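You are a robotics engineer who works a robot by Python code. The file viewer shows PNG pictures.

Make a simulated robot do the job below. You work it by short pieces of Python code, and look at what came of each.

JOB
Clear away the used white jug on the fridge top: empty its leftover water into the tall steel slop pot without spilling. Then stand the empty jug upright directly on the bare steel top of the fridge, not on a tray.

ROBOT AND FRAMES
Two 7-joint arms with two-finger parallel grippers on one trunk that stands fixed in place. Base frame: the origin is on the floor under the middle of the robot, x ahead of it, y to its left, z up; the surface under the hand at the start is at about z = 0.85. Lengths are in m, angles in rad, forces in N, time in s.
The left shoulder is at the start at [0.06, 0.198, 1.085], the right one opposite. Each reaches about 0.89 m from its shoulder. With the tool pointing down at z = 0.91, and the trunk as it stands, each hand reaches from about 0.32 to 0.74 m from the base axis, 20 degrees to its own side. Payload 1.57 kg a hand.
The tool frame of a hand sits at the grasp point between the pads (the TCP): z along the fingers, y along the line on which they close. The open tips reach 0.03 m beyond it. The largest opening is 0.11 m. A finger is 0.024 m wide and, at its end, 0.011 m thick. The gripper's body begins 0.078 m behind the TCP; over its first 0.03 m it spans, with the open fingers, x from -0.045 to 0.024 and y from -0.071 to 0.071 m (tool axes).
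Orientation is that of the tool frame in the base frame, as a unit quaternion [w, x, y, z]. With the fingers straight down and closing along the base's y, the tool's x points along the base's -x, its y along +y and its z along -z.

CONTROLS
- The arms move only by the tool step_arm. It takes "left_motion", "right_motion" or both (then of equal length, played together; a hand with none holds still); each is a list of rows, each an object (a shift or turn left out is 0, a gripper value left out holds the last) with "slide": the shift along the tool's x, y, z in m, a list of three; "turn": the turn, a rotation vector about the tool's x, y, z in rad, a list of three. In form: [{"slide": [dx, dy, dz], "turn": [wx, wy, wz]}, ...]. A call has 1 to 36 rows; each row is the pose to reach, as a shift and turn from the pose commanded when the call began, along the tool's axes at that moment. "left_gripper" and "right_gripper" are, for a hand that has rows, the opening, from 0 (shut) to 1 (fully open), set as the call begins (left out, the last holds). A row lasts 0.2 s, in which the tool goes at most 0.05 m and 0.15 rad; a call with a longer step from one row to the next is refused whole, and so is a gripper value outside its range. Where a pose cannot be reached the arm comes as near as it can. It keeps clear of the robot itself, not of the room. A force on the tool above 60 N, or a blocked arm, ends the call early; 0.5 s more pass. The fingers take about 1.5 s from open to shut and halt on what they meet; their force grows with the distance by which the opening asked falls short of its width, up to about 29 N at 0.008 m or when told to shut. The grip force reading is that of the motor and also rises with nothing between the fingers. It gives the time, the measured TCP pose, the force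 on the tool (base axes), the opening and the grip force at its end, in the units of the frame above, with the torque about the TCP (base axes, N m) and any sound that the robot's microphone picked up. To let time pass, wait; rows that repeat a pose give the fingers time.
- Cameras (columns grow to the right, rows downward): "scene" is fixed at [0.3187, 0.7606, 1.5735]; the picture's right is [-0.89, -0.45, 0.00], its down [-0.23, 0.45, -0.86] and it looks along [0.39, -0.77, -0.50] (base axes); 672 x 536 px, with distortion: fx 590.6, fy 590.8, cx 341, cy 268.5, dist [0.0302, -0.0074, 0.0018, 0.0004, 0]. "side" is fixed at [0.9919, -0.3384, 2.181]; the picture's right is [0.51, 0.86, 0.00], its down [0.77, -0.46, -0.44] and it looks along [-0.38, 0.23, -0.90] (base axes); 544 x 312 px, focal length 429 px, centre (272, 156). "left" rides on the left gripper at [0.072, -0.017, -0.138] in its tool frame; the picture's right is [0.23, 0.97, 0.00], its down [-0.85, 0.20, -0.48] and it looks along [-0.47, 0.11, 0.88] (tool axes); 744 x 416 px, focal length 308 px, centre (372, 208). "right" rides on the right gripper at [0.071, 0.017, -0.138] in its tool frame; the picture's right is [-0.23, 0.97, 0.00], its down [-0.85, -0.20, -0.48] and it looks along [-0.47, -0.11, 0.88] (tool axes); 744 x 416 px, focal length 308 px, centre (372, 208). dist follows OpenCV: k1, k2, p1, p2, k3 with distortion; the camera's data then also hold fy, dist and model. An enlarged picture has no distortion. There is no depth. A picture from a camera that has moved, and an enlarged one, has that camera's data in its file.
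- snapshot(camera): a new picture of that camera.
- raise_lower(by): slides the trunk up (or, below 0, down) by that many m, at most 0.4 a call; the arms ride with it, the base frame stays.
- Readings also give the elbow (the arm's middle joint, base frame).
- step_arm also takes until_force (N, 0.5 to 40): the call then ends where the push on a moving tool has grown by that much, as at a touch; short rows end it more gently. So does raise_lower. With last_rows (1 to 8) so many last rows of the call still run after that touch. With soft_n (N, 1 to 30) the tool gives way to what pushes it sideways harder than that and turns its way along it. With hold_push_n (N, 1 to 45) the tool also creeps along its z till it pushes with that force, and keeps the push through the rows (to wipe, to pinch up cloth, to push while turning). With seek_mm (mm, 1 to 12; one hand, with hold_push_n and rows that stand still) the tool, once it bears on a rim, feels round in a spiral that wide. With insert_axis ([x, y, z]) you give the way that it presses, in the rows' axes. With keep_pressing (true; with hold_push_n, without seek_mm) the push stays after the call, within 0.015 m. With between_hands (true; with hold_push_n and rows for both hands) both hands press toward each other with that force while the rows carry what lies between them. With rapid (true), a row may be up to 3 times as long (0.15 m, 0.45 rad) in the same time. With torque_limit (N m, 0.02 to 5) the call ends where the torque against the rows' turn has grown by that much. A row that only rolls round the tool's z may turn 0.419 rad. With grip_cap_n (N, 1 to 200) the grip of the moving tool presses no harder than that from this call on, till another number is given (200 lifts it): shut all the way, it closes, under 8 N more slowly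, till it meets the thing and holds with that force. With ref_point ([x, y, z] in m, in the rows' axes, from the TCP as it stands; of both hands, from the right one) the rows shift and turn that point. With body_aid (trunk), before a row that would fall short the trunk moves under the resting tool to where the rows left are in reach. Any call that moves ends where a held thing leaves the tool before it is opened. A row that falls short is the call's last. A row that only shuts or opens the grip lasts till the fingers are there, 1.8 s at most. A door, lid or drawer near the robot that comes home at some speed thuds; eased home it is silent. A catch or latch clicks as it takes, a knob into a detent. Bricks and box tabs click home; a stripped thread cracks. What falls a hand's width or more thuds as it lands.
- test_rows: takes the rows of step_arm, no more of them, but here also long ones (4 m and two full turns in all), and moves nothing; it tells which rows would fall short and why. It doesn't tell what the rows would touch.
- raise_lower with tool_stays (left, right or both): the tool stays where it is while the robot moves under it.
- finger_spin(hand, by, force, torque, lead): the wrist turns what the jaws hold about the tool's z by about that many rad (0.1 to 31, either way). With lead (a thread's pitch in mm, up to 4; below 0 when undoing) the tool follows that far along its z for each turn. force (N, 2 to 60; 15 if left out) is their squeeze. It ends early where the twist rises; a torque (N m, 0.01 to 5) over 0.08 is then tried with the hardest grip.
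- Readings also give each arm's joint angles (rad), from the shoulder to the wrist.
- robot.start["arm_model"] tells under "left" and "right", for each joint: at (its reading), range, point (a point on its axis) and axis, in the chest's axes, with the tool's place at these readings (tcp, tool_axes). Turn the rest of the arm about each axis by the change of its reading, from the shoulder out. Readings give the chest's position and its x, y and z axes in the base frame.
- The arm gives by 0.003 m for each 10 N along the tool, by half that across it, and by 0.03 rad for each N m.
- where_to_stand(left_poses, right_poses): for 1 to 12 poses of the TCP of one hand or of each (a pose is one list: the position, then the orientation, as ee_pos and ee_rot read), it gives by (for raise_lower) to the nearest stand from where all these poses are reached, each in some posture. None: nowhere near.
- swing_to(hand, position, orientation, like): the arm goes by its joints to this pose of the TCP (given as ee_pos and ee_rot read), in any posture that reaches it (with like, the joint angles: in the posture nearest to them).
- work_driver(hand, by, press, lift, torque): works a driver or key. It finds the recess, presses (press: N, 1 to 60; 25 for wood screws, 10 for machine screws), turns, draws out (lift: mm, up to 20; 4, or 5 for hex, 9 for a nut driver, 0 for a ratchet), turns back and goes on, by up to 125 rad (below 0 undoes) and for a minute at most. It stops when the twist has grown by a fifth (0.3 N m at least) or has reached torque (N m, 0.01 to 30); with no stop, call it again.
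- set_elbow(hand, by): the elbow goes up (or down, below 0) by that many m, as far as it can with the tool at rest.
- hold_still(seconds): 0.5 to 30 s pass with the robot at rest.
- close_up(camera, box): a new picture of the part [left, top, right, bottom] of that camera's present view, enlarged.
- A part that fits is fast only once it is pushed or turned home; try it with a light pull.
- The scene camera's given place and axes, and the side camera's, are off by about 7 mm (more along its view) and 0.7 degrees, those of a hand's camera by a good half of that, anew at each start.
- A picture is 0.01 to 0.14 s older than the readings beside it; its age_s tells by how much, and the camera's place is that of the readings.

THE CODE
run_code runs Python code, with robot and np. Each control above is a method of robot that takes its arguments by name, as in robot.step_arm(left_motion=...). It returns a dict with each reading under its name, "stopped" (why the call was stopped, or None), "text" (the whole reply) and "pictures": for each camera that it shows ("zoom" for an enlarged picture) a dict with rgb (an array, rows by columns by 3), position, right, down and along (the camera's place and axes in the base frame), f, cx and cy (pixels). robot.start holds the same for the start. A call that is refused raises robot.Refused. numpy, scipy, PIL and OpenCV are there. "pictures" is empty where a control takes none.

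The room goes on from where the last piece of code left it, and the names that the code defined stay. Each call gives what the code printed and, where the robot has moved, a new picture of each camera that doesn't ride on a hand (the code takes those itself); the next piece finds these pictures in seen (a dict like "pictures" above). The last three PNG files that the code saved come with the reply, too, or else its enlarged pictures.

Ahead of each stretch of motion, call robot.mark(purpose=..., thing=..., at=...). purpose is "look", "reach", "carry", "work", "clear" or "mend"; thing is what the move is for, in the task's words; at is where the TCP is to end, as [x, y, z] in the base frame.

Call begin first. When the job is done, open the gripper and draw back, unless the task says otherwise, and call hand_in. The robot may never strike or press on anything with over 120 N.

Request:
begin()

```text
The code runs in /workdir/runs/start0.
time: 0.0
left_ee_pos: [0.5489, 0.1994, 1.0845]
left_ee_rot: [0.0, 0.0, 1.0, 0.0]
left_wrist_force: [0.3, -0.2, 0.5]
left_ft_torque: [-0.01, -0.02, -0.02]
left_grip_width: 0.11
left_gripper_force: 0.0
left_joint angles: [-0.525, 0.461, -0.501, 1.367, -0.136, 1.388, 0.093]
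left_elbow: [0.2139, 0.2244, 1.351]
right_ee_pos: [0.5498, -0.1974, 1.0858]
right_ee_rot: [-0.001, -0.001, 1.0, 0.0]
right_wrist_force: [-1.1, -0.1, 0.6]
right_ft_torque: [-0.01, -0.01, 0.03]
right_grip_width: 0.11
right_gripper_force: 0.0
right_joint angles: [-0.391, 0.435, -0.309, 1.367, -0.223, 1.401, 0.15]
right_elbow: [0.2118, -0.2394, 1.3533]
trunk travel left (down, up): [-0.533, 0.057]
chest position: [0.0016, 0.0009, 1.0848]
chest axes: [[1.0, 0.0, -0.002], [0.0, 1.0, 0.0], [0.002, 0.0, 1.0]]
at 0 s; pictures: scene, side
```

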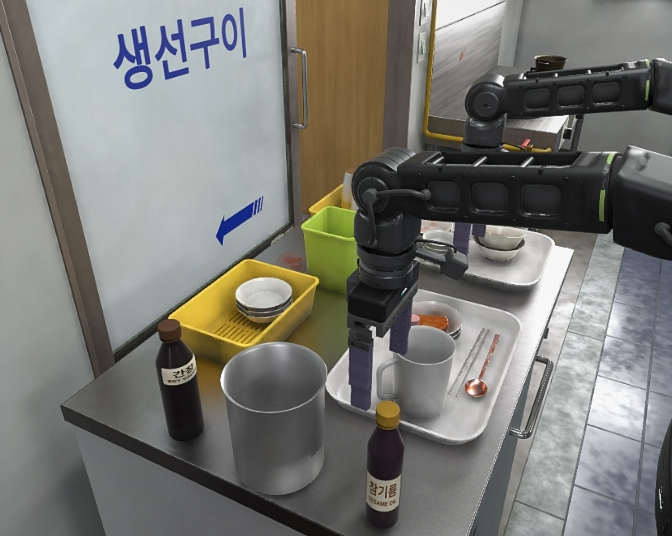

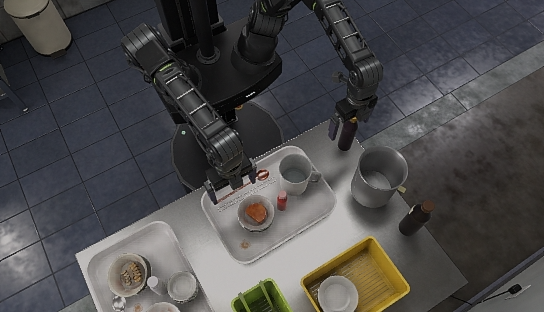

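```python
from PIL import Image
print(robot.start.keys())
for k,v in robot.start['pictures'].items():
    print(k,{a:b for a,b in v.items() if a!='rgb'})
def save(p,n): Image.fromarray(p['rgb']).save(n)
L0=robot.snapshot(camera='left')['pictures']['left']; save(L0,'L0.png')
R0=robot.snapshot(camera='right')['pictures']['right']; save(R0,'R0.png')
z1=robot.close_up(camera='side',box=[235,120,435,240])['pictures']['zoom']; save(z1,'z1.png')
for v in (L0,R0,z1): print({a:b for a,b in v.items() if a!='rgb'},v['rgb'].shape)
print(robot.start['arm_model'])
```

```text
dict_keys(['stopped', 'text', 'time', 'left_ee_pos', 'left_ee_rot', 'left_wrist_force', 'left_ft_torque', 'left_grip_width', 'left_gripper_force', 'left_joint angles', 'left_elbow', 'right_ee_pos', 'right_ee_rot', 'right_wrist_force', 'right_ft_torque', 'right_grip_width', 'right_gripper_force', 'right_joint angles', 'right_elbow', 'trunk travel left (down, up)', 'chest position', 'chest axes', 'pictures', 'arm_model'])
scene {'position': array([0.3187, 0.7606, 1.5735]), 'right': array([-0.891 , -0.4541,  0.    ]), 'down': array([-0.2287,  0.4488, -0.8639]), 'along': array([ 0.3923, -0.7697, -0.5037]), 'f': 590.6, 'cx': 341.0, 'cy': 268.5, 'fy': 590.8, 'dist': array([ 0.0302, -0.0074,  0.0018,  0.0004,  0.    ]), 'model': 'radial', 'age_s': 0.074}
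right {'position': array([ 0.4779, -0.1824,  1.2236]), 'right': array([ 0.2275,  0.9738, -0.0014]), 'down': array([ 0.8556, -0.1992,  0.4777]), 'along': array([ 0.4649, -0.1098, -0.8785]), 'f': 308.1, 'cx': 372.0, 'cy': 208.0, 'age_s': 0.034}
left {'position': array([0.4783, 0.1806, 1.2214]), 'right': array([-2.286e-01,  9.735e-01, -9.000e-04]), 'down': array([0.8549, 0.2012, 0.4781]), 'along': array([ 0.4656,  0.1086, -0.8783]), 'f': 308.1, 'cx': 372.0, 'cy': 208.0, 'age_s': 0.038}
side {'position': array([ 0.9919, -0.3384,  2.181 ]), 'right': array([0.5149, 0.8572, 0.    ]), 'down': array([ 0.7693, -0.4621, -0.4411]), 'along': array([-0.3781,  0.2271, -0.8975]), 'f': 428.6, 'cx': 272.0, 'cy': 156.0, 'age_s': 0.098}
{'position': array([0.4783, 0.1806, 1.2214]), 'right': array([-2.286e-01,  9.735e-01, -9.000e-04]), 'down': array([0.8549, 0.2012, 0.4781]), 'along': array([ 0.4656,  0.1086, -0.8783]), 'f': 308.1, 'cx': 372.0, 'cy': 208.0, 'age_s': 0.038} (416, 744, 3)
{'position': array([ 0.4779, -0.1824,  1.2236]), 'right': array([ 0.2275,  0.9738, -0.0014]), 'down': array([ 0.8556, -0.1992,  0.4777]), 'along': array([ 0.4649, -0.1098, -0.8785]), 'f': 308.1, 'cx': 372.0, 'cy': 208.0, 'age_s': 0.034} (416, 744, 3)
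{'position': array([ 0.9919, -0.3384,  2.181 ]), 'right': array([0.5149, 0.8572, 0.    ]), 'down': array([ 0.7693, -0.4621, -0.4411]), 'along': array([-0.3781,  0.2271, -0.8975]), 'f': 1114.4, 'cx': 108.2, 'cy': 93.6, 'age_s': 0.098} (312, 544, 3)
{'left': {'at': [-0.52482, 0.46042, -0.50143, 1.36729, -0.13614, 1.38823, 0.09233], 'range': [[-2.25147, 2.25147], [-1.46608, 2.05949], [-2.56563, 2.56563], [0.03491, 2.56563], [-2.86234, 2.86234], [-1.41372, 1.41372], [-3.00197, 3.00197]], 'point': [[0.0582, 0.1435, -0.1502], [0.0579, 0.1985, 0.0004], [0.0932, 0.2075, 0.0852], [0.209, 0.2246, 0.2699], [0.3208, 0.2192, 0.2859], [0.544, 0.1985, 0.2453], [0.5442, 0.1985, 0.1753]], 'axis': [[-0.0018, 0.3429, 0.9394], [0.5017, 0.8129, -0.2958], [-0.3828, -0.098, -0.9187], [0.0671, 0.9888, -0.1335], [-0.9798, 0.0906, 0.1785], [0.0921, 0.9957, 0.0001], [-0.003, 0.0001, 1.0]], 'slides': [False, False, False, False, False, False, False], 'tcp': [0.5448, 0.1985, 0.0023], 'tool_axes': [[-1.0, 0.0, -0.003], [0.0, 1.0, -0.0001], [0.003, -0.0001, -1.0]]}, 'right': {'at': [-0.39183, 0.43494, -0.30823, 1.36589, -0.22288, 1.40098, 0.15045], 'range': [[-2.25147, 2.25147], [-1.46608, 2.05949], [-2.56563, 2.56563], [0.03491, 2.56563], [-2.86234, 2.86234], [-1.41372, 1.41372], [-3.00197, 3.00197]], 'point': [[0.0582, -0.1434, -0.1502], [0.0579, -0.1984, 0.0004], [0.0937, -0.2132, 0.0842], [0.2103, -0.241, 0.267], [0.3218, -0.2321, 0.2839], [0.5439, -0.1984, 0.2461], [0.5441, -0.1984, 0.1761]], 'axis': [[0.0018, 0.3429, -0.9394], [-0.3825, 0.8682, 0.3161], [0.3877, -0.1598, 0.9078], [-0.1101, 0.9698, 0.2177], [0.9749, 0.148, -0.1662], [-0.1501, 0.9887, -0.0003], [0.0029, 0.0001, -1.0]], 'slides': [False, False, False, False, False, False, False], 'tcp': [0.5446, -0.1984, 0.0031], 'tool_axes': [[-1.0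, -0.0002, -0.0029], [-0.0002, 1.0, 0.0001], [0.0029, 0.0001, -1.0]]}}
at 0 s; pictures: L0.png, R0.png, z1.png
```

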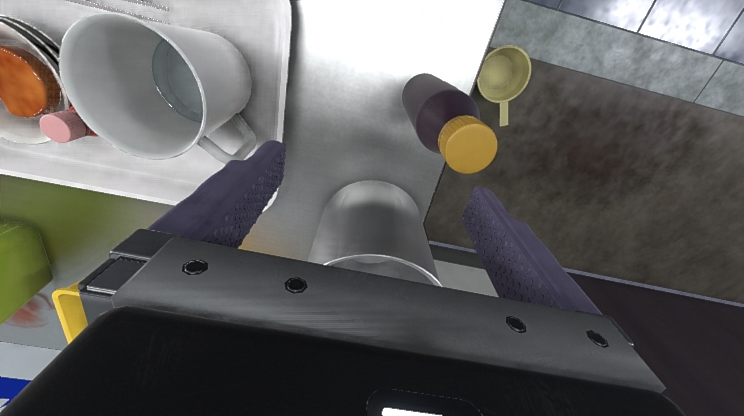

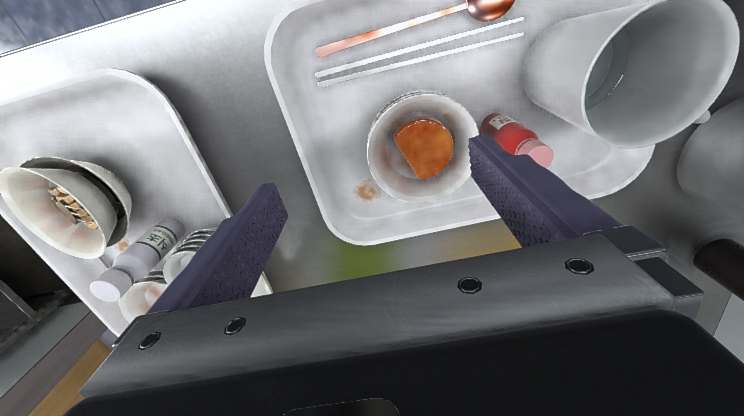

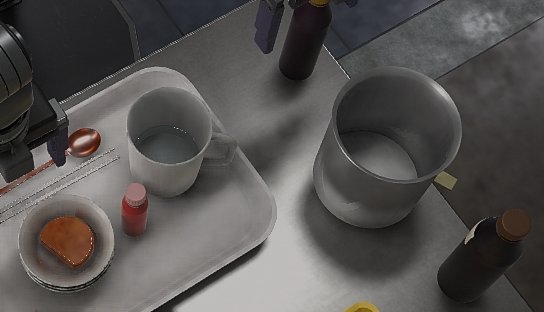

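```python
def zoom(cam,box,n):
    z=robot.close_up(camera=cam,box=box)['pictures']['zoom']; save(z,n); print(n,{a:b for a,b in z.items() if a in('f','cx','cy')},z['rgb'].shape); return z
zs1=zoom('scene',[340,300,500,428],'zs1.png')
zs2=zoom('scene',[190,320,440,520],'zs2.png')
zd1=zoom('side',[258,142,348,202],'zd1.png')
```

```text
zs1.png {'f': 2486.9, 'cx': 4.3, 'cy': -131.7} (538, 672, 3)
zs2.png {'f': 1590.6, 'cx': 405.7, 'cy': -136.5} (538, 672, 3)
zd1.png {'f': 2228.8, 'cx': 110.8, 'cy': 72.8} (312, 544, 3)
at 0 s; pictures: zs1.png, zs2.png, zd1.png
```

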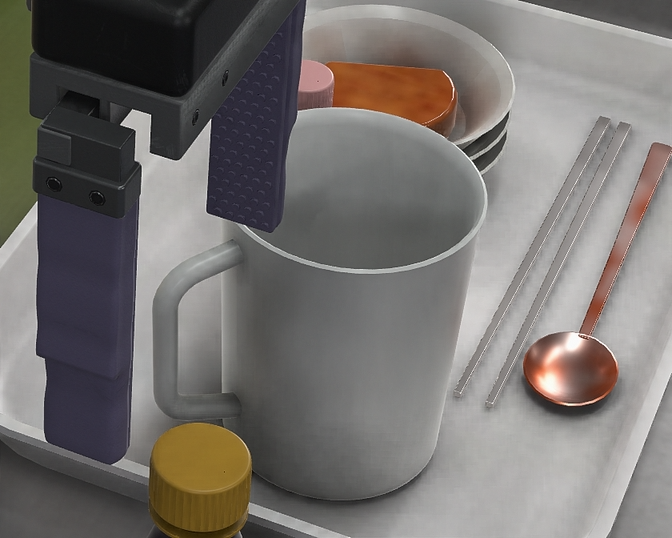

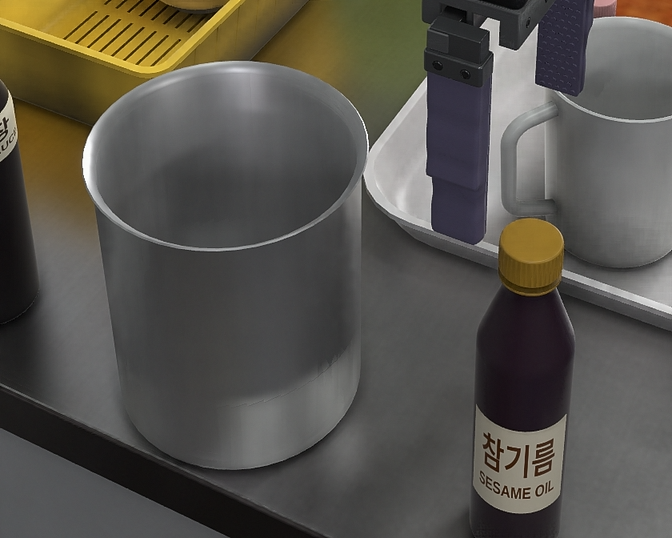

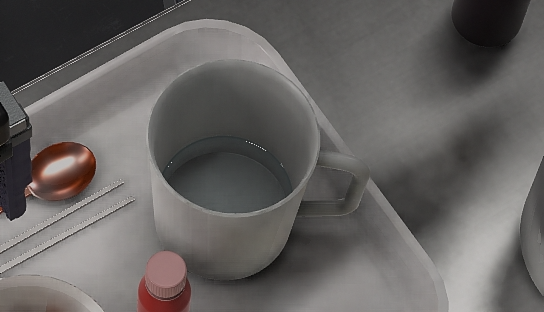

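```python
zl1=zoom('left',[20,0,320,190],'zl1.png')
zr1=zoom('right',[460,0,744,180],'zr1.png')
zd2=zoom('side',[320,125,440,215],'zd2.png')
```

```text
zl1.png {'f': 674.6, 'cx': 814.3, 'cy': 455.4} (416, 744, 3)
zr1.png {'f': 712.0, 'cx': -115.7, 'cy': 480.7} (416, 744, 3)
zd2.png {'f': 1485.8, 'cx': -102.4, 'cy': 107.5} (312, 544, 3)
at 0 s; pictures: zl1.png, zr1.png, zd2.png
```

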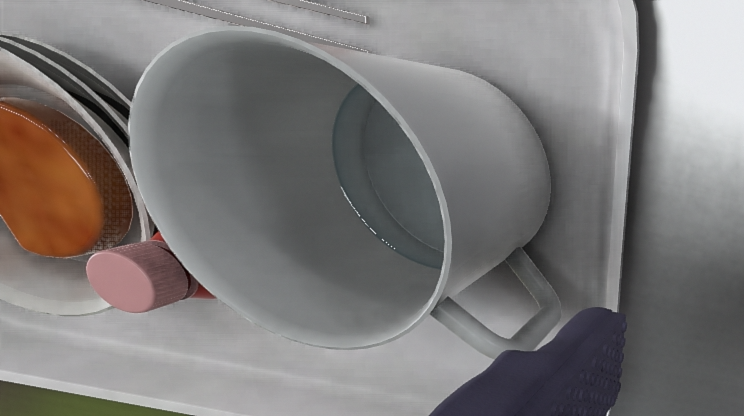

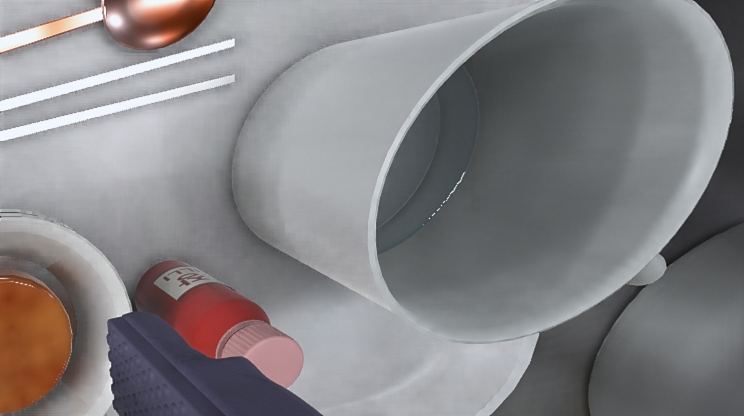

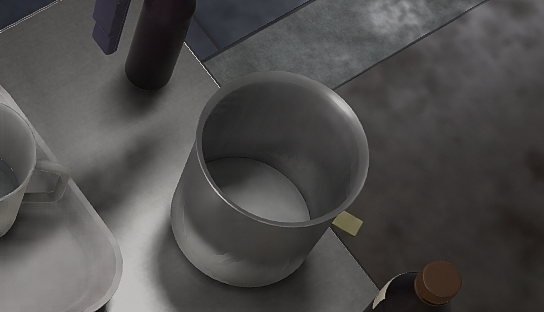

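```python
from scipy.optimize import least_squares
from scipy.spatial.transform import Rotation as Rot
import cv2
def ray(c,u,v):
    if 'dist' in c:
        K=np.array([[c['f'],0,c['cx']],[0,c['fy'],c['cy']],[0,0,1]])
        x,y=cv2.undistortPoints(np.array([[[u,v]]],float),K,np.array(c['dist']))[0,0]
    else: x,y=(u-c['cx'])/c['f'],(v-c['cy'])/c['f']
    d=np.array(c['along'])+x*np.array(c['right'])+y*np.array(c['down']); return d/np.linalg.norm(d)
def onz(c,u,v,z):
    d=ray(c,u,v); p=np.array(c['position']); return p+d*(z-p[2])/d[2]
def proj(c,P):
    P=np.atleast_2d(P)-c['position']; z=P@c['along']; x=P@c['right']/z; y=P@c['down']/z
    if 'dist' in c:
        k1,k2,p1,p2,k3=c['dist']; r=x*x+y*y; s=1+k1*r+k2*r*r
        x,y=x*s+2*p1*x*y+p2*(r+2*x*x), y*s+p1*(r+2*y*y)+2*p2*x*y
    return np.c_[x*c['f']+c['cx'],y*c['f']+c['cy']]
def tri(obs):
    A=np.zeros((3,3));b=np.zeros(3)
    for c,u,v in obs:
        d=ray(c,u,v);M=np.eye(3)-np.outer(d,d);A+=M;b+=M@c['position']
    P=np.linalg.solve(A,b)
    return P,[round(float(np.linalg.norm(np.cross(P-c['position'],ray(c,u,v)))),4) for c,u,v in obs]
jr={'s':(zs1,[(487,200),(470,240),(420,265),(360,274),(300,262),(250,238),(330,108),(380,111),(440,133),(475,165)]),
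'l':(zl1,[(129,135),(140,80),(175,42),(230,27),(300,40),(360,77),(410,130),(442,190),(452,245),(440,300),(400,337),(340,349),(270,330),(200,283),(150,215)]),
'r':(zr1,[(370,225),(380,170),(420,105),(470,52),(520,14),(700,5),(728,50),(733,100),(718,170),(670,245),(600,305),(530,337),(470,342),(410,320),(378,275)]),
'd':(zd1,[(148,135),(160,95),(190,68),(230,58),(275,70),(308,100),(320,140),(310,178),(280,205),(235,217),(190,205),(160,175)])}
def fitc(sets,x0,zfix=None):
    def res(x):
        z=x[2] if zfix is None else zfix
        return [np.linalg.norm(onz(c,u,v,z)[:2]-x[:2])-x[3] for c,p in sets for u,v in p]
    s=least_squares(res,x0); return s.x.round(4),np.std(s.fun).round(4)
print(fitc(jr.values(),[.55,0,1,.05]))
print(fitc([jr['l'],jr['r']],[.55,0,1,.05]))
print(fitc([jr['s'],jr['d']],[.55,0,1,.05]))
zz=fitc([jr['l'],jr['r']],[.55,0,1,.05])[0][2]
for k in jr: print(k,fitc([jr[k]],[.55,0,1,.05],zz))
pr={'s':(zs2,[(82,165),(95,120),(140,82),(190,65),(240,60),(300,71),(350,100),(369,145),(355,190),(310,228),(260,247),(210,252),(150,240),(105,210)]),
'd':(zd2,[(196,140),(205,105),(235,78),(275,70),(320,80),(355,112),(369,155),(360,195),(330,221),(290,228),(245,216),(210,182)]),
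'l':(L0,[(326,263),(345,256),(372,254),(400,258),(422,269),(440,286)])}
print(fitc(pr.values(),[.6,.2,1,.08]))
print(fitc([pr['s'],pr['d']],[.6,.2,1,.08]))
```

```text
(array([0.5533, 0.0128, 0.9787, 0.0523]), np.float64(0.0039))
(array([0.5517, 0.0164, 0.9788, 0.052 ]), np.float64(0.0012))
(array([0.5552, 0.0065, 0.9755, 0.0527]), np.float64(0.0025))
s (array([0.5501, 0.0095, 0.9978, 0.0525]), np.float64(0.0004))
l (array([0.5529, 0.0165, 0.9999, 0.0514]), np.float64(0.0002))
r (array([0.5502, 0.0165, 1.0044, 0.0527]), np.float64(0.0005))
d (array([ 0.5589,  0.0067, -0.1423,  0.0513]), np.float64(0.0004))
(array([0.7029, 0.2219, 1.0167, 0.0757]), np.float64(0.0024))
(array([0.7029, 0.2209, 1.016 , 0.0758]), np.float64(0.0018))
at 0 s; pictures: none, as the robot has not moved
```

```python
S0=robot.start['pictures']['scene'];D0=robot.start['pictures']['side']
print('sesame cap',tri([(L0,469,148),(zs2,531,241)]))
print('red cap',tri([(zl1,121,281),(zr1,275,363)]),tri([(zl1,121,281),(zr1,275,363),(zd1,166,269),(zs1,305,76)]))
print('soy cap',tri([(S0,169,326),(zd2,441,279)]))
print('chop tip',tri([(zl1,367,20),(zr1,234,43)]),tri([(zs1,490,404),(zd1,124,182)]))
print('handle top root',tri([(zl1,440,308),(zs1,236,253),(zd1,322,158)]))
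print('handle top corner',tri([(zl1,512,352),(zs1,168,295),(zd1,360,172),(zr1,650,268)]))
print('handle bot corner',tri([(zl1,550,308),(zs1,170,403),(zd1,347,208)]))
print('handle bot root',tri([(zl1,514,255),(zs1,238,405),(zd1,300,208)]))
zd3=robot.close_up(camera='side',box=[170,110,490,312])['pictures']['zoom']
def topmap(c,z,n):
    xs=np.arange(0.33,1.08,0.001); ys=np.arange(0.40,-0.45,-0.001)
    X,Y=np.meshgrid(xs[::-1],ys,indexing='ij')
    uv=proj(c,np.c_[X.ravel(),Y.ravel(),np.full(X.size,z)]).astype(np.float32)
    im=cv2.remap(c['rgb'],uv[:,0].reshape(X.shape),uv[:,1].reshape(X.shape),cv2.INTER_LINEAR).copy()
    for x in np.arange(0.4,1.05,0.1):
        r=int(round((xs[-1]-x)*1000)); cv2.line(im,(0,r),(850,r),(0,255,255),1); cv2.putText(im,'%.1f'%x,(0,r-2),0,0.4,(255,255,0))
    for y in np.arange(-0.4,0.4,0.1):
        r=int(round((0.4-y)*1000)); cv2.line(im,(r,0),(r,750),(0,255,255),1); cv2.putText(im,'%.1f'%y,(r+2,12),0,0.4,(255,255,0))
    Image.fromarray(im).save(n)
topmap(zd3,0.85,'m1.png'); topmap(S0,0.85,'m2.png'); topmap(L0,0.85,'m3.png')
```

```text
sesame cap (array([0.51690263, 0.24598633, 1.05185312]), [0.001, 0.001])
red cap (array([ 0.59931848, -0.05941612,  0.96644838]), [0.001, 0.001]) (array([ 0.60063097, -0.06433513,  0.96535287]), [0.0028, 0.0054, 0.0062, 0.0047])
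soy cap (array([0.87186559, 0.2385318 , 1.05734391]), [0.0005, 0.0005])
chop tip (array([ 0.49629771, -0.02686601,  0.85221319]), [0.0024, 0.0024]) (array([ 0.49936029, -0.03624804,  0.84952393]), [0.0039, 0.0039])
handle top root (array([0.58668682, 0.04991002, 0.95837764]), [0.0031, 0.0061, 0.0041])
handle top corner (array([0.60150848, 0.07481919, 0.95127123]), [0.004, 0.0037, 0.0092, 0.0073])
handle bot corner (array([0.60242044, 0.0683689 , 0.88934805]), [0.005, 0.0052, 0.0028])
handle bot root (array([0.58305893, 0.04594302, 0.87795138]), [0.005, 0.0061, 0.0032])
at 0 s; pictures: m1.png, m2.png, m3.png
```

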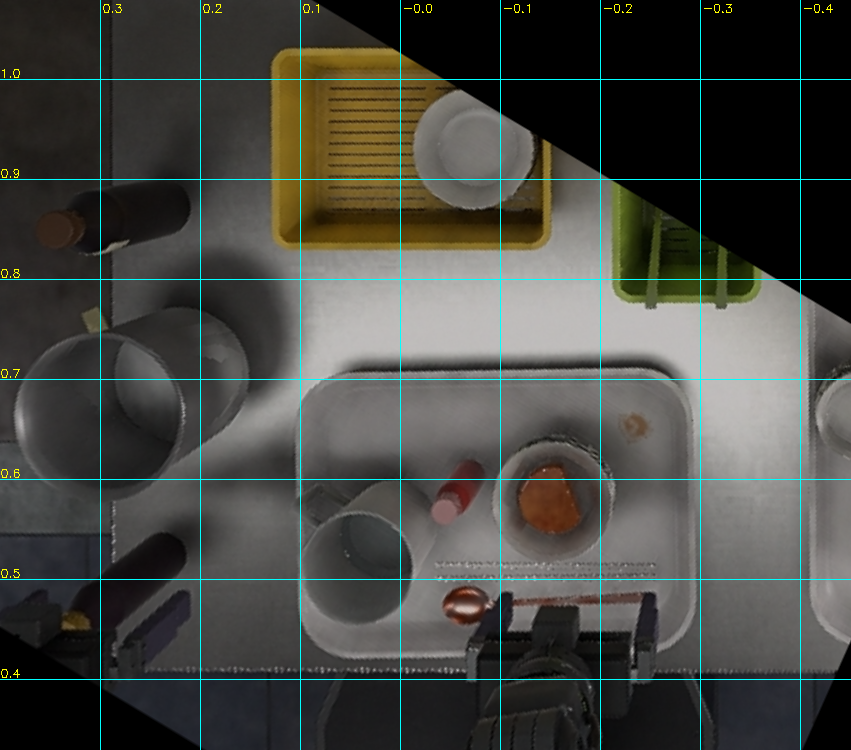

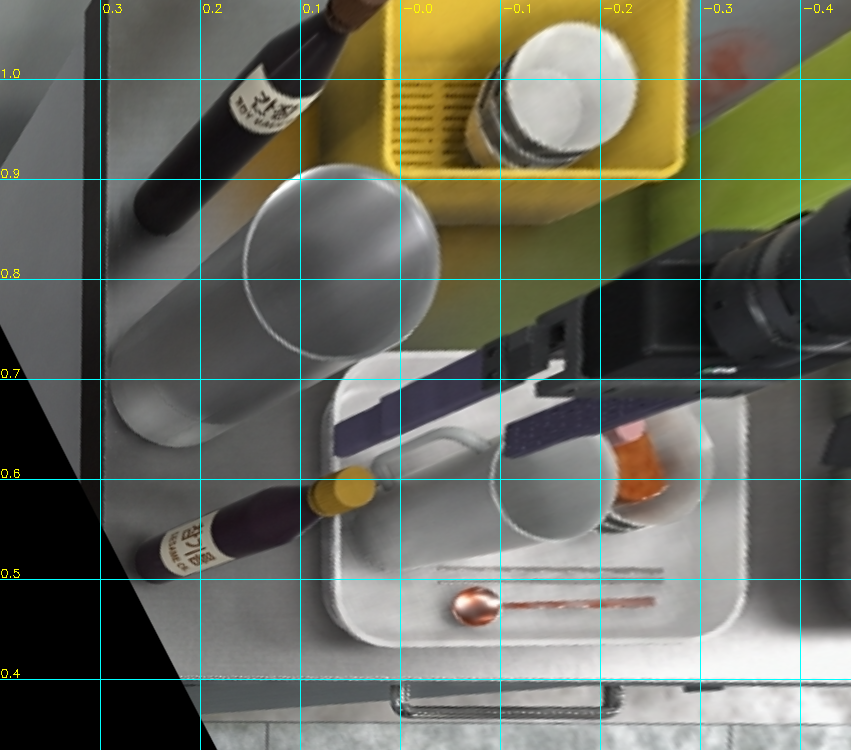

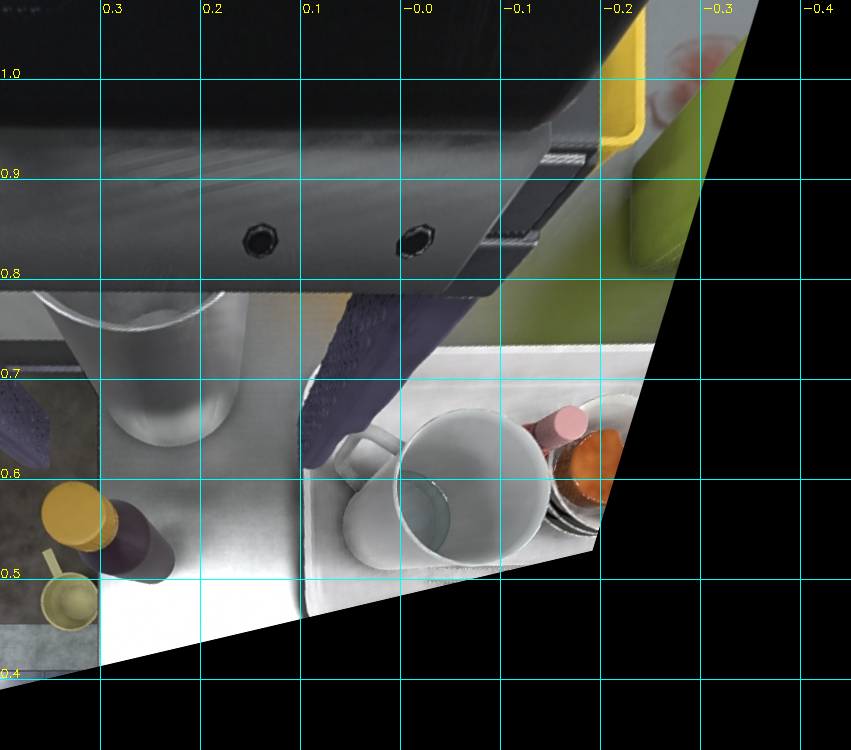

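```python
zs3=zoom('scene',[150,230,400,430],'zs3.png')
zd4=zoom('side',[270,180,410,280],'zd4.png')
zs4=zoom('scene',[320,140,520,420],'zs4.png')
```

```text
zs3.png {'f': 1590.6, 'cx': 513.0, 'cy': 104.1} (538, 672, 3)
zd4.png {'f': 1337.3, 'cx': 59.8, 'cy': -74.9} (312, 544, 3)
zs4.png {'f': 1136.5, 'cx': 184.4, 'cy': 247.0} (538, 672, 3)
at 0 s; pictures: zs3.png, zd4.png, zs4.png
```

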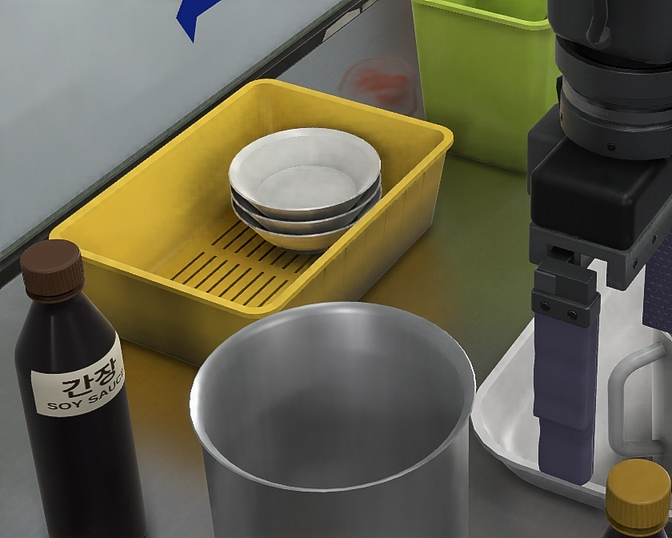

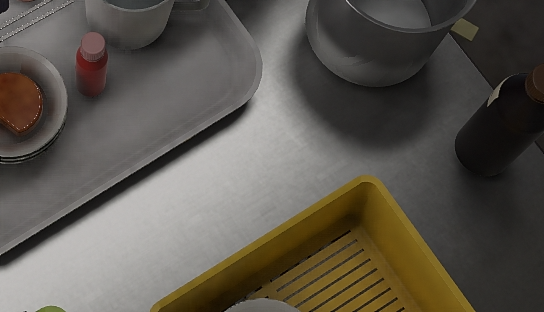

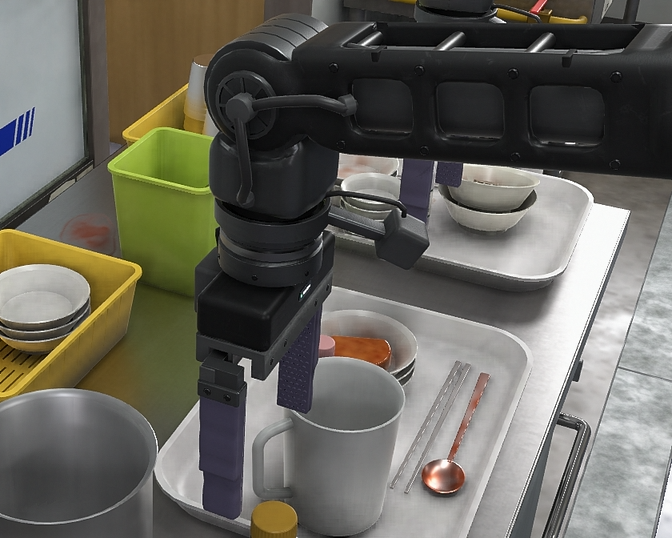

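```python
np.set_printoptions(precision=4,suppress=True,linewidth=160)
print('basket corners',tri([(zs3,272,314),(zd4,368,177)]),tri([(zs3,453,137),(zd4,151,310)]))
def ony(c,u,v,y):
    d=ray(c,u,v); p=np.array(c['position']); return p+d*(y-p[1])/d[1]
for uv in [(430,243),(410,270),(378,250),(420,218)]: print('cam',ony(zs4,*uv,0.2),ony(zs4,*uv,0.18))
# jug base
for z in (0.853,0.858):
  print('base',z,fitc([(zl1,[(480,76),(515,102),(540,140),(551,185),(545,220),(530,242)]),(zr1,[(320,50),(280,75),(248,115),(232,170),(238,210),(255,235)])],[.55,0,1,.04],z))
# silhouette radius vs height
def sil(c,pts,ctr):
    for u,v in pts:
        d=ray(c,u,v);p=c['position'];t=(np.array(ctr)-p[:2])@d[:2]/(d[:2]@d[:2]);q=p+t*d
        print('  z %.3f r %.4f'%(q[2],np.linalg.norm(q[:2]-ctr)))
print('jug');sil(zs1,[(474,245),(466,295),(457,340),(445,400),(436,455),(222,300),(222,350),(222,380)],(0.5501,0.0095))
print('red');sil(zr1,[(205,268),(255,300),(140,305),(200,350)],(0.5993,-0.0594)); sil(zd1,[(138,300),(191,300)],(0.6063,-0.069))
print('pot');sil(zs2,[(97,220),(108,320),(120,410),(363,200),(361,300),(359,390)],(0.7029,0.2219))
print('tray edge',[onz(L0,u,v,0.87) for u,v in [(0,175),(100,193),(170,205),(272,205),(283,140),(292,40)]],[onz(R0,u,v,0.87) for u,v in [(370,246),(480,223),(600,195),(640,175),(656,148)]],[onz(zd4,u,v,0.87) for u,v in [(0,258),(230,115),(255,92),(263,65),(255,40),(228,0)]],sep='\n')
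AM=robot.start['arm_model'];CH=np.array(robot.start['chest position'])
def fk(q,h='left',dz=0):
    m=AM[h];R=np.eye(3);t=np.zeros(3);pts=[]
    for i in range(7):
        p=np.array(m['point'][i]);a=np.array(m['axis'][i]);a=a/np.linalg.norm(a)
        pts.append(R@p+t)
        Ri=Rot.from_rotvec(a*(q[i]-m['at'][i])).as_matrix()
        t=t+R@(p-Ri@p);R=R@Ri
    o=CH+[0,0,dz]
    return R@np.array(m['tcp'])+t+o,R@np.array(m['tool_axes']).T,np.array(pts)+o
def ik(P,R,q0,h='left',dz=0):
    rg=np.array(AM[h]['range']);q0=np.clip(q0,rg[:,0]+.031,rg[:,1]-.031)
    def res(q):
        p,r,_=fk(q,h,dz);return np.r_[(p-P)*10,Rot.from_matrix(r@R.T).as_rotvec()*2,(q-q0)*0.03]
    s=least_squares(res,q0,bounds=(rg[:,0]+.03,rg[:,1]-.03));return s.x,np.linalg.norm(s.fun[:6])
def Rt(head,pitch):
    return (Rot.from_euler('z',head,degrees=True)*Rot.from_euler('y',90+pitch,degrees=True)).as_matrix()
print(Rt(0,90),Rt(0,25))
```

```text
basket corners (array([0.8423, 0.091 , 0.9272]), [0.0039, 0.0039]) (array([ 0.8407, -0.1539,  0.9306]), [0.0033, 0.0033])
cam [0.448  0.2    1.2507] [0.4526 0.18   1.2392]
cam [0.4576 0.2    1.2301] [0.4626 0.18   1.2178]
cam [0.4777 0.2    1.2382] [0.4834 0.18   1.2262]
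cam [0.4554 0.2    1.265 ] [0.4603 0.18   1.254 ]
base 0.853 (array([0.5516, 0.0154, 0.9956, 0.0443]), np.float64(0.0014))
base 0.858 (array([0.5514, 0.0151, 1.    , 0.0457]), np.float64(0.0014))
jug
  z 0.959 r 0.0494
  z 0.934 r 0.0486
  z 0.910 r 0.0472
  z 0.878 r 0.0453
  z 0.848 r 0.0443
  z 0.917 r 0.0473
  z 0.891 r 0.0462
  z 0.875 r 0.0455
red
  z 0.871 r 0.0177
  z 0.926 r 0.0161
  z 0.836 r 0.0139
  z 0.917 r 0.0124
  z 0.914 r 0.0160
  z 0.920 r 0.0158
pot
  z 0.982 r 0.0692
  z 0.908 r 0.0703
  z 0.836 r 0.0702
  z 0.978 r 0.0744
  z 0.903 r 0.0723
  z 0.829 r 0.0700
tray edge
[array([ 0.7243, -0.2313,  0.87  ]), array([ 0.7224, -0.1161,  0.87  ]), array([ 0.7201, -0.0311,  0.87  ]), array([0.6899, 0.0973, 0.87  ]), array([0.6008, 0.1031, 0.87  ]), array([0.4964, 0.1023, 0.87  ])]
[array([ 0.7234, -0.2431,  0.87  ]), array([ 0.7202, -0.0907,  0.87  ]), array([0.7126, 0.061 , 0.87  ]), array([0.6949, 0.1058, 0.87  ]), array([0.6625, 0.1181, 0.87  ])]
[array([ 0.7191, -0.2424,  0.87  ]), array([0.7143, 0.0311, 0.87  ]), array([0.7071, 0.067 , 0.87  ]), array([0.6871, 0.0909, 0.87  ]), array([0.66  , 0.0996, 0.87  ]), array([0.6077, 0.1009, 0.87  ])]
[[-1.  0.  0.]
 [ 0.  1.  0.]
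 [-0.  0. -1.]] [[-0.4226  0.      0.9063]
 [ 0.      1.      0.    ]
 [-0.9063  0.     -0.4226]]
at 0 s; pictures: none, as the robot has not moved
```

```python
def q2R(q): return Rot.from_quat([q[1],q[2],q[3],q[0]]).as_matrix()
def R2q(R): x,y,z,w=Rot.from_matrix(R).as_quat(); return [w,x,y,z]
cur=(np.array(robot.start['left_ee_pos']),q2R(robot.start['left_ee_rot']))
def rows(poses,c=None):
    P0,R0_=c or cur
    return [{'slide':(R0_.T@(P-P0)).tolist(),'turn':Rot.from_matrix(R0_.T@R).as_rotvec().tolist()} for P,R in poses]
J=np.array([0.5515,0.0155]);ZG=0.925;HEAD=-6;PIT=25;ZRIM=0.979;ZB=0.854
POT=np.array([0.703,0.224]);ZP=1.018
Rg=Rt(HEAD,PIT);hd=np.array([np.cos(np.radians(HEAD)),np.sin(np.radians(HEAD)),0])
G=np.r_[J,ZG]-0.005*hd
PRE=G-0.10*Rg[:,2]
def bez(cp,t):
    cp=[np.array(c,float) for c in cp]
    while len(cp)>1: cp=[a*(1-t)+b*t for a,b in zip(cp[:-1],cp[1:])]
    return cp[0]
sm=lambda t:t*t*(3-2*t)
def ease(n): return [0.5*sm(t)+0.5*t for t in np.arange(1,n+1)/n]
reach=[(bez([cur[0],[0.555,0.10,1.13],[0.44,0.03,1.06],PRE],t),Rt(HEAD*t,90+(PIT-90)*t)) for t in ease(13)]
def Rz(d): return Rot.from_euler('z',d,degrees=True).as_matrix()
def uv(d): return np.array([np.cos(np.radians(d)),np.sin(np.radians(d)),0])
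def pourpose(tilt,lip,az,lipaz=90):
    # jug turned so that its lip side (lipaz from the grasp heading) faces az, tilted, lip at 'lip'
    l0=np.r_[J,ZRIM]+0.052*uv(HEAD+lipaz)
    M=Rot.from_rotvec(uv(az+90)*np.radians(tilt)).as_matrix()@Rz(az-HEAD-lipaz)
    return np.array(lip)+M@(G-l0),M@Rg
q=np.array(robot.start['left_joint angles'])
for P,R in reach+[(G,Rg)]:
    q,e=ik(P,R,q);print(P,q.round(2),round(e,3))
qg=q
for az in (100,115,130):
    seq=[(G+[0,0,.07],Rg)]+[pourpose(t,np.r_[POT,ZP+h]-0.025*uv(az),az) for t,h in [(30,.10),(60,.06),(75,.045),(90,.035),(105,.025),(118,.02)]]
    q=qg
    for P,R in seq:
        q,e=ik(P,R,q);print(az,P,q.round(2),round(e,3),'wrist',fk(q)[2][5],'elb',fk(q)[2][3])
    r=robot.test_rows(left_motion=rows(reach+[(G,Rg)]+seq));print(r)
```

```text
[0.549  0.1856 1.0901] [-0.56  0.44 -0.5   1.41 -0.15  1.33  0.13] 0.0
[0.5469 0.1681 1.0954] [-0.62  0.38 -0.49  1.48 -0.19  1.25  0.19] 0.0
[0.5416 0.148  1.0984] [-0.69  0.32 -0.48  1.59 -0.26  1.15  0.27] 0.0
[0.5327 0.1268 1.098 ] [-0.77  0.25 -0.48  1.72 -0.35  1.03  0.39] 0.0
[0.5206 0.1058 1.0933] [-0.84  0.17 -0.46  1.86 -0.47  0.91  0.54] 0.0
[0.5063 0.086  1.084 ] [-0.91  0.11 -0.45  2.02 -0.65  0.79  0.75] 0.0
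[0.4914 0.0684 1.0705] [-0.96  0.06 -0.43  2.17 -0.89  0.68  1.02] 0.001
[0.4776 0.0538 1.0537] [-1.01  0.05 -0.41  2.31 -1.19  0.61  1.37] 0.001
[0.4665 0.0424 1.0349] [-1.04  0.08 -0.39  2.43 -1.55  0.6   1.77] 0.001
[0.459  0.0343 1.0153] [-1.04  0.14 -0.37  2.52 -1.88  0.65  2.15] 0.001
[0.4554 0.0292 0.9966] [-1.04  0.26 -0.35  2.54 -2.03  0.73  2.38] 0.109
[0.4549 0.0266 0.9801] [-1.05  0.39 -0.34  2.54 -2.15  0.82  2.57] 0.185
[0.4564 0.0255 0.9673] [-1.05  0.5  -0.34  2.54 -2.24  0.91  2.72] 0.217
[0.5465 0.016  0.925 ] [-0.81  0.71 -0.35  2.34 -2.61  0.9   2.91] 0.001
100 [0.5465 0.016  0.995 ] [-0.9   0.49 -0.4   2.36 -2.46  0.76  2.69] 0.0 wrist [0.3274 0.0391 1.0976] elb [0.1771 0.1675 1.3703]
100 [0.7149 0.1276 1.0972] [-0.46  0.45 -0.3   1.85 -2.53  0.36  2.97] 0.001 wrist [0.4891 0.1397 1.1862] elb [0.2113 0.2304 1.3538]
100 [0.7151 0.1269 1.096 ] [ 0.74  0.73  1.06  1.92 -2.77  0.61  2.97] 0.002 wrist [0.4828 0.176  1.1476] elb [0.2426 0.3901 1.2472]
100 [0.7138 0.1339 1.0993] [ 0.97  1.19  1.44  1.94 -2.83  0.7   2.73] 0.003 wrist [0.4798 0.1933 1.1263] elb [0.2517 0.441  1.1136]
100 [0.7118 0.1453 1.105 ] [ 1.01  1.79  1.76  1.96 -2.83  0.75  2.3 ] 0.005 wrist [0.4772 0.2087 1.1055] elb [0.2503 0.4019 0.9484]
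100 [0.7091 0.1604 1.1072] [ 1.02  2.03  1.89  1.96 -2.83  0.66  2.27] 0.042 wrist [0.4761 0.2251 1.0836] elb [0.2368 0.3637 0.8911]
100 [0.7065 0.1756 1.1093] [ 1.07  2.03  1.87  1.96 -2.83  0.54  2.48] 0.134 wrist [0.4767 0.2437 1.0703] elb [0.2245 0.3721 0.8875]
{'stopped': None, 'text': 'left hand would fall short: row 11, 12, 13, 18, 21 (row 11: joint 4 at its end (1 is at the shoulder); short by 0.009 m and 0.035 rad; another posture of the arm reaches the last pose; with body_aid the robot looks for a place from which the rows are in reach)', 'left hand would fall short': 'row 11, 12, 13, 18, 21 (row 11: joint 4 at its end (1 is at the shoulder); short by 0.009 m and 0.035 rad; another posture of the arm reaches the last pose; with body_aid the robot looks for a place from which the rows are in reach)', 'pictures': {}}
115 [0.5465 0.016  0.995 ] [-0.9   0.49 -0.4   2.36 -2.46  0.76  2.69] 0.0 wrist [0.3274 0.0391 1.0976] elb [0.1771 0.1675 1.3703]
115 [0.7395 0.1339 1.0972] [-0.62  0.61 -0.43  1.68 -1.97  0.51  2.67] 0.001 wrist [0.5181 0.0874 1.186 ] elb [0.2333 0.1788 1.3411]
115 [0.7398 0.1333 1.096 ] [ 0.48  0.76  0.89  1.81 -2.6   0.9   2.97] 0.003 wrist [0.5028 0.1206 1.1477] elb [0.2753 0.3457 1.253 ]
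115 [0.7368 0.1398 1.0993] [ 0.74  1.06  1.25  1.86 -2.83  1.    2.97] 0.033 wrist [0.4958 0.1362 1.1305] elb [0.2851 0.3969 1.1642]
115 [0.7319 0.1503 1.105 ] [ 0.85  1.21  1.44  1.88 -2.83  0.99  2.97] 0.263 wrist [0.4912 0.1565 1.1424] elb [0.2785 0.4166 1.1166]
115 [0.7254 0.1642 1.1072] [ 0.95  1.39  1.6   1.91 -2.83  0.93  2.97] 0.481 wrist [0.4849 0.1882 1.1447] elb [0.2654 0.43   1.0617]
115 [0.7189 0.1781 1.1093] [ 0.99  2.03  1.96  1.93 -2.83  0.71  2.42] 0.56 wrist [0.4839 0.2406 1.0963] elb [0.2427 0.3612 0.8944]
{'stopped': None, 'text': 'left hand would fall short: row 11, 12, 13, 19, 20, 21 (row 11: joint 4 at its end (1 is at the shoulder); short by 0.009 m and 0.035 rad; another posture of the arm reaches the last pose; with body_aid the robot looks for a place from which the rows are in reach)', 'left hand would fall short': 'row 11, 12, 13, 19, 20, 21 (row 11: joint 4 at its end (1 is at the shoulder); short by 0.009 m and 0.035 rad; another posture of the arm reaches the last pose; with body_aid the robot looks for a place from which the rows are in reach)', 'pictures': {}}
130 [0.5465 0.016  0.995 ] [-0.9   0.49 -0.4   2.36 -2.46  0.76  2.69] 0.0 wrist [0.3274 0.0391 1.0976] elb [0.1771 0.1675 1.3703]
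130 [0.7615 0.1465 1.0972] [-0.52  0.76 -0.26  1.43 -1.68  0.8   2.46] 0.002 wrist [0.5597 0.0443 1.186 ] elb [0.2701 0.1637 1.31  ]
130 [0.762  0.1459 1.096 ] [ 0.23  0.84  0.72  1.61 -2.43  1.12  2.97] 0.003 wrist [0.5363 0.0723 1.1477] elb [0.3046 0.2947 1.2494]
130 [0.7574 0.1514 1.0993] [ 0.55  1.14  1.19  1.69 -2.83  1.29  2.97] 0.009 wrist [0.5251 0.0856 1.127 ] elb [0.3208 0.3523 1.1523]
130 [0.7499 0.1603 1.105 ] [ 0.65  1.24  1.38  1.73 -2.83  1.28  2.97] 0.34 wrist [0.5176 0.1048 1.1515] elb [0.3142 0.372  1.1236]
130 [0.7401 0.172  1.1072] [ 0.77  1.35  1.56  1.8  -2.83  1.23  2.97] 0.66 wrist [0.5053 0.1396 1.1669] elb [0.3006 0.3943 1.085 ]
130 [0.7302 0.1838 1.1093] [ 0.88  1.49  1.71  1.87 -2.83  1.15  2.97] 0.906 wrist [0.4916 0.1797 1.1695] elb [0.2824 0.4102 1.0406]
{'stopped': None, 'text': 'left hand would fall short: row 11, 12, 13, 19, 20, 21 (row 11: joint 4 at its end (1 is at the shoulder); short by 0.009 m and 0.035 rad; another posture of the arm reaches the last pose; with body_aid the robot looks for a place from which the rows are in reach)', 'left hand would fall short': 'row 11, 12, 13, 19, 20, 21 (row 11: joint 4 at its end (1 is at the shoulder); short by 0.009 m and 0.035 rad; another posture of the arm reaches the last pose; with body_aid the robot looks for a place from which the rows are in reach)', 'pictures': {}}
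at 0 s; pictures: scene, side
```

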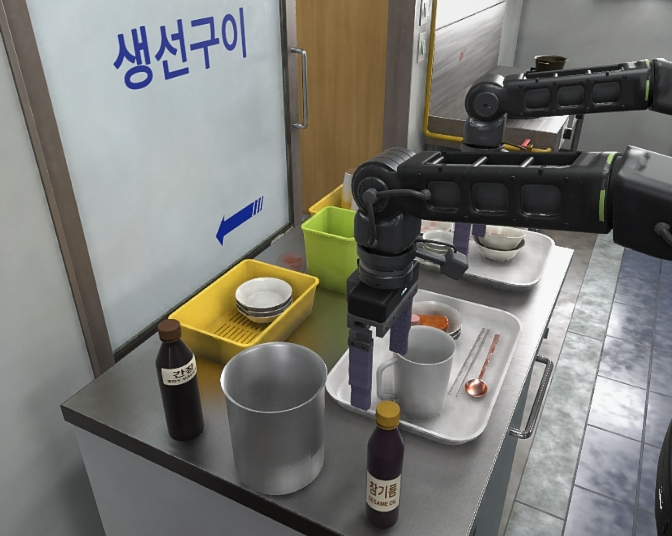

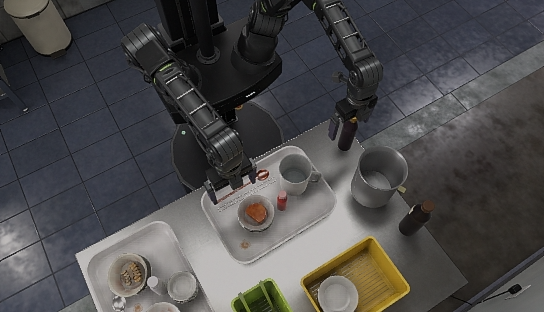

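```python
PIT=27;Rg=Rt(HEAD,PIT)
PRE=G-0.068*hd+[0,0,0.045]
q0=np.array(robot.start['left_joint angles'])
qp,e=ik(PRE,Rg,np.array([-0.95,0.45,-0.35,2.45,0.8,-0.8,-0.45]));print(qp,e)
def hp(R):
    z=R[:,2];return np.degrees([np.arctan2(z[1],z[0]),-np.arcsin(z[2]),np.arcsin(R[2,1])]).round(0)
for t in np.linspace(0,1,11):
    p,r,pts=fk(q0+(qp-q0)*t);print(round(t,1),p,hp(r),(q0+(qp-q0)*t)[5].round(2))
az=115
seq=[(G,Rg),(G+[0,0,.07],Rg)]+[pourpose(t,np.r_[POT,ZP+h]-0.025*uv(az),az) for t,h in [(30,.10),(60,.06),(90,.035),(118,.02)]]
q=qp
for P,R in seq:
    q,e=ik(P,R,q);print(az,P,q.round(2),round(e,3),'wrist',fk(q)[2][5],'elb',fk(q)[2][3])
for b in (-30,-20,-15,-10,-5,0,5,10,15,20):
    rr=[]
    for t in ease(14):
        p,r,_=fk(q0+(qp-q0)*t);rr.append((p,Rz(b*np.sin(np.pi*t))@r))
    print(b,robot.test_rows(left_motion=rows(rr+seq))['text'][:150])
```

```text
[-0.9683  0.4531 -0.3468  2.5356  0.772  -0.859  -0.4185] 0.05164596317536707
0.0 [0.5465 0.199  1.087 ] [-3. 90. -0.] 1.39
0.1 [0.5634 0.142  1.0598] [-44.  81.  -6.] 1.16
0.2 [0.5725 0.0876 1.0385] [-45.  72. -10.] 0.94
0.3 [0.5751 0.0396 1.0219] [-45.  64. -14.] 0.71
0.4 [0.5725 0.0009 1.0086] [-42.  57. -16.] 0.49
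0.5 [ 0.5657 -0.0263  0.9973] [-39.  51. -17.] 0.26
0.6 [ 0.5554 -0.0409  0.9872] [-34.  46. -16.] 0.04
0.7 [ 0.5419 -0.0427  0.9782] [-28.  41. -14.] -0.18
0.8 [ 0.5252 -0.0321  0.9712] [-21.  37. -11.] -0.41
0.9 [ 0.5052 -0.0103  0.9677] [-13.  33.  -6.] -0.63
1.0 [0.4821 0.0207 0.97  ] [-5. 28.  0.] -0.86
115 [0.5465 0.016  0.925 ] [-0.8   0.69 -0.34  2.34  0.56 -0.85 -0.28] 0.0 wrist [0.3312 0.0386 1.0353] elb [0.2229 0.1326 1.3402]
115 [0.5465 0.016  0.995 ] [-0.89  0.47 -0.38  2.35  0.73 -0.71 -0.51] 0.001 wrist [0.3311 0.0387 1.1052] elb [0.1752 0.1735 1.3717]
115 [0.7395 0.1339 1.0972] [-0.61  0.6  -0.42  1.67  1.22 -0.48 -0.53] 0.001 wrist [0.5198 0.0924 1.1926] elb [0.2321 0.1836 1.3423]
115 [0.7398 0.1333 1.096 ] [-0.25  0.54 -0.07  1.81  0.51 -0.61  0.41] 0.002 wrist [0.5032 0.1281 1.1514] elb [0.2424 0.2415 1.332 ]
115 [0.7319 0.1503 1.105 ] [-0.02  0.56  0.1   1.91  0.09 -0.89  1.11] 0.001 wrist [0.489  0.1586 1.1051] elb [0.253  0.2757 1.3151]
115 [0.7189 0.1781 1.1093] [ 0.13  0.64  0.19  1.94 -0.07 -1.2   1.58] 0.0 wrist [0.4815 0.1748 1.0576] elb [0.2706 0.2967 1.2904]
-30 every row is in reach
-20 every row is in reach
-15 every row is in reach
-10 every row is in reach
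-5 every row is in reach
0 every row is in reach
5 every row is in reach
10 every row is in reach
15 every row is in reach
20 every row is in reach
at 0 s; pictures: scene, side
```

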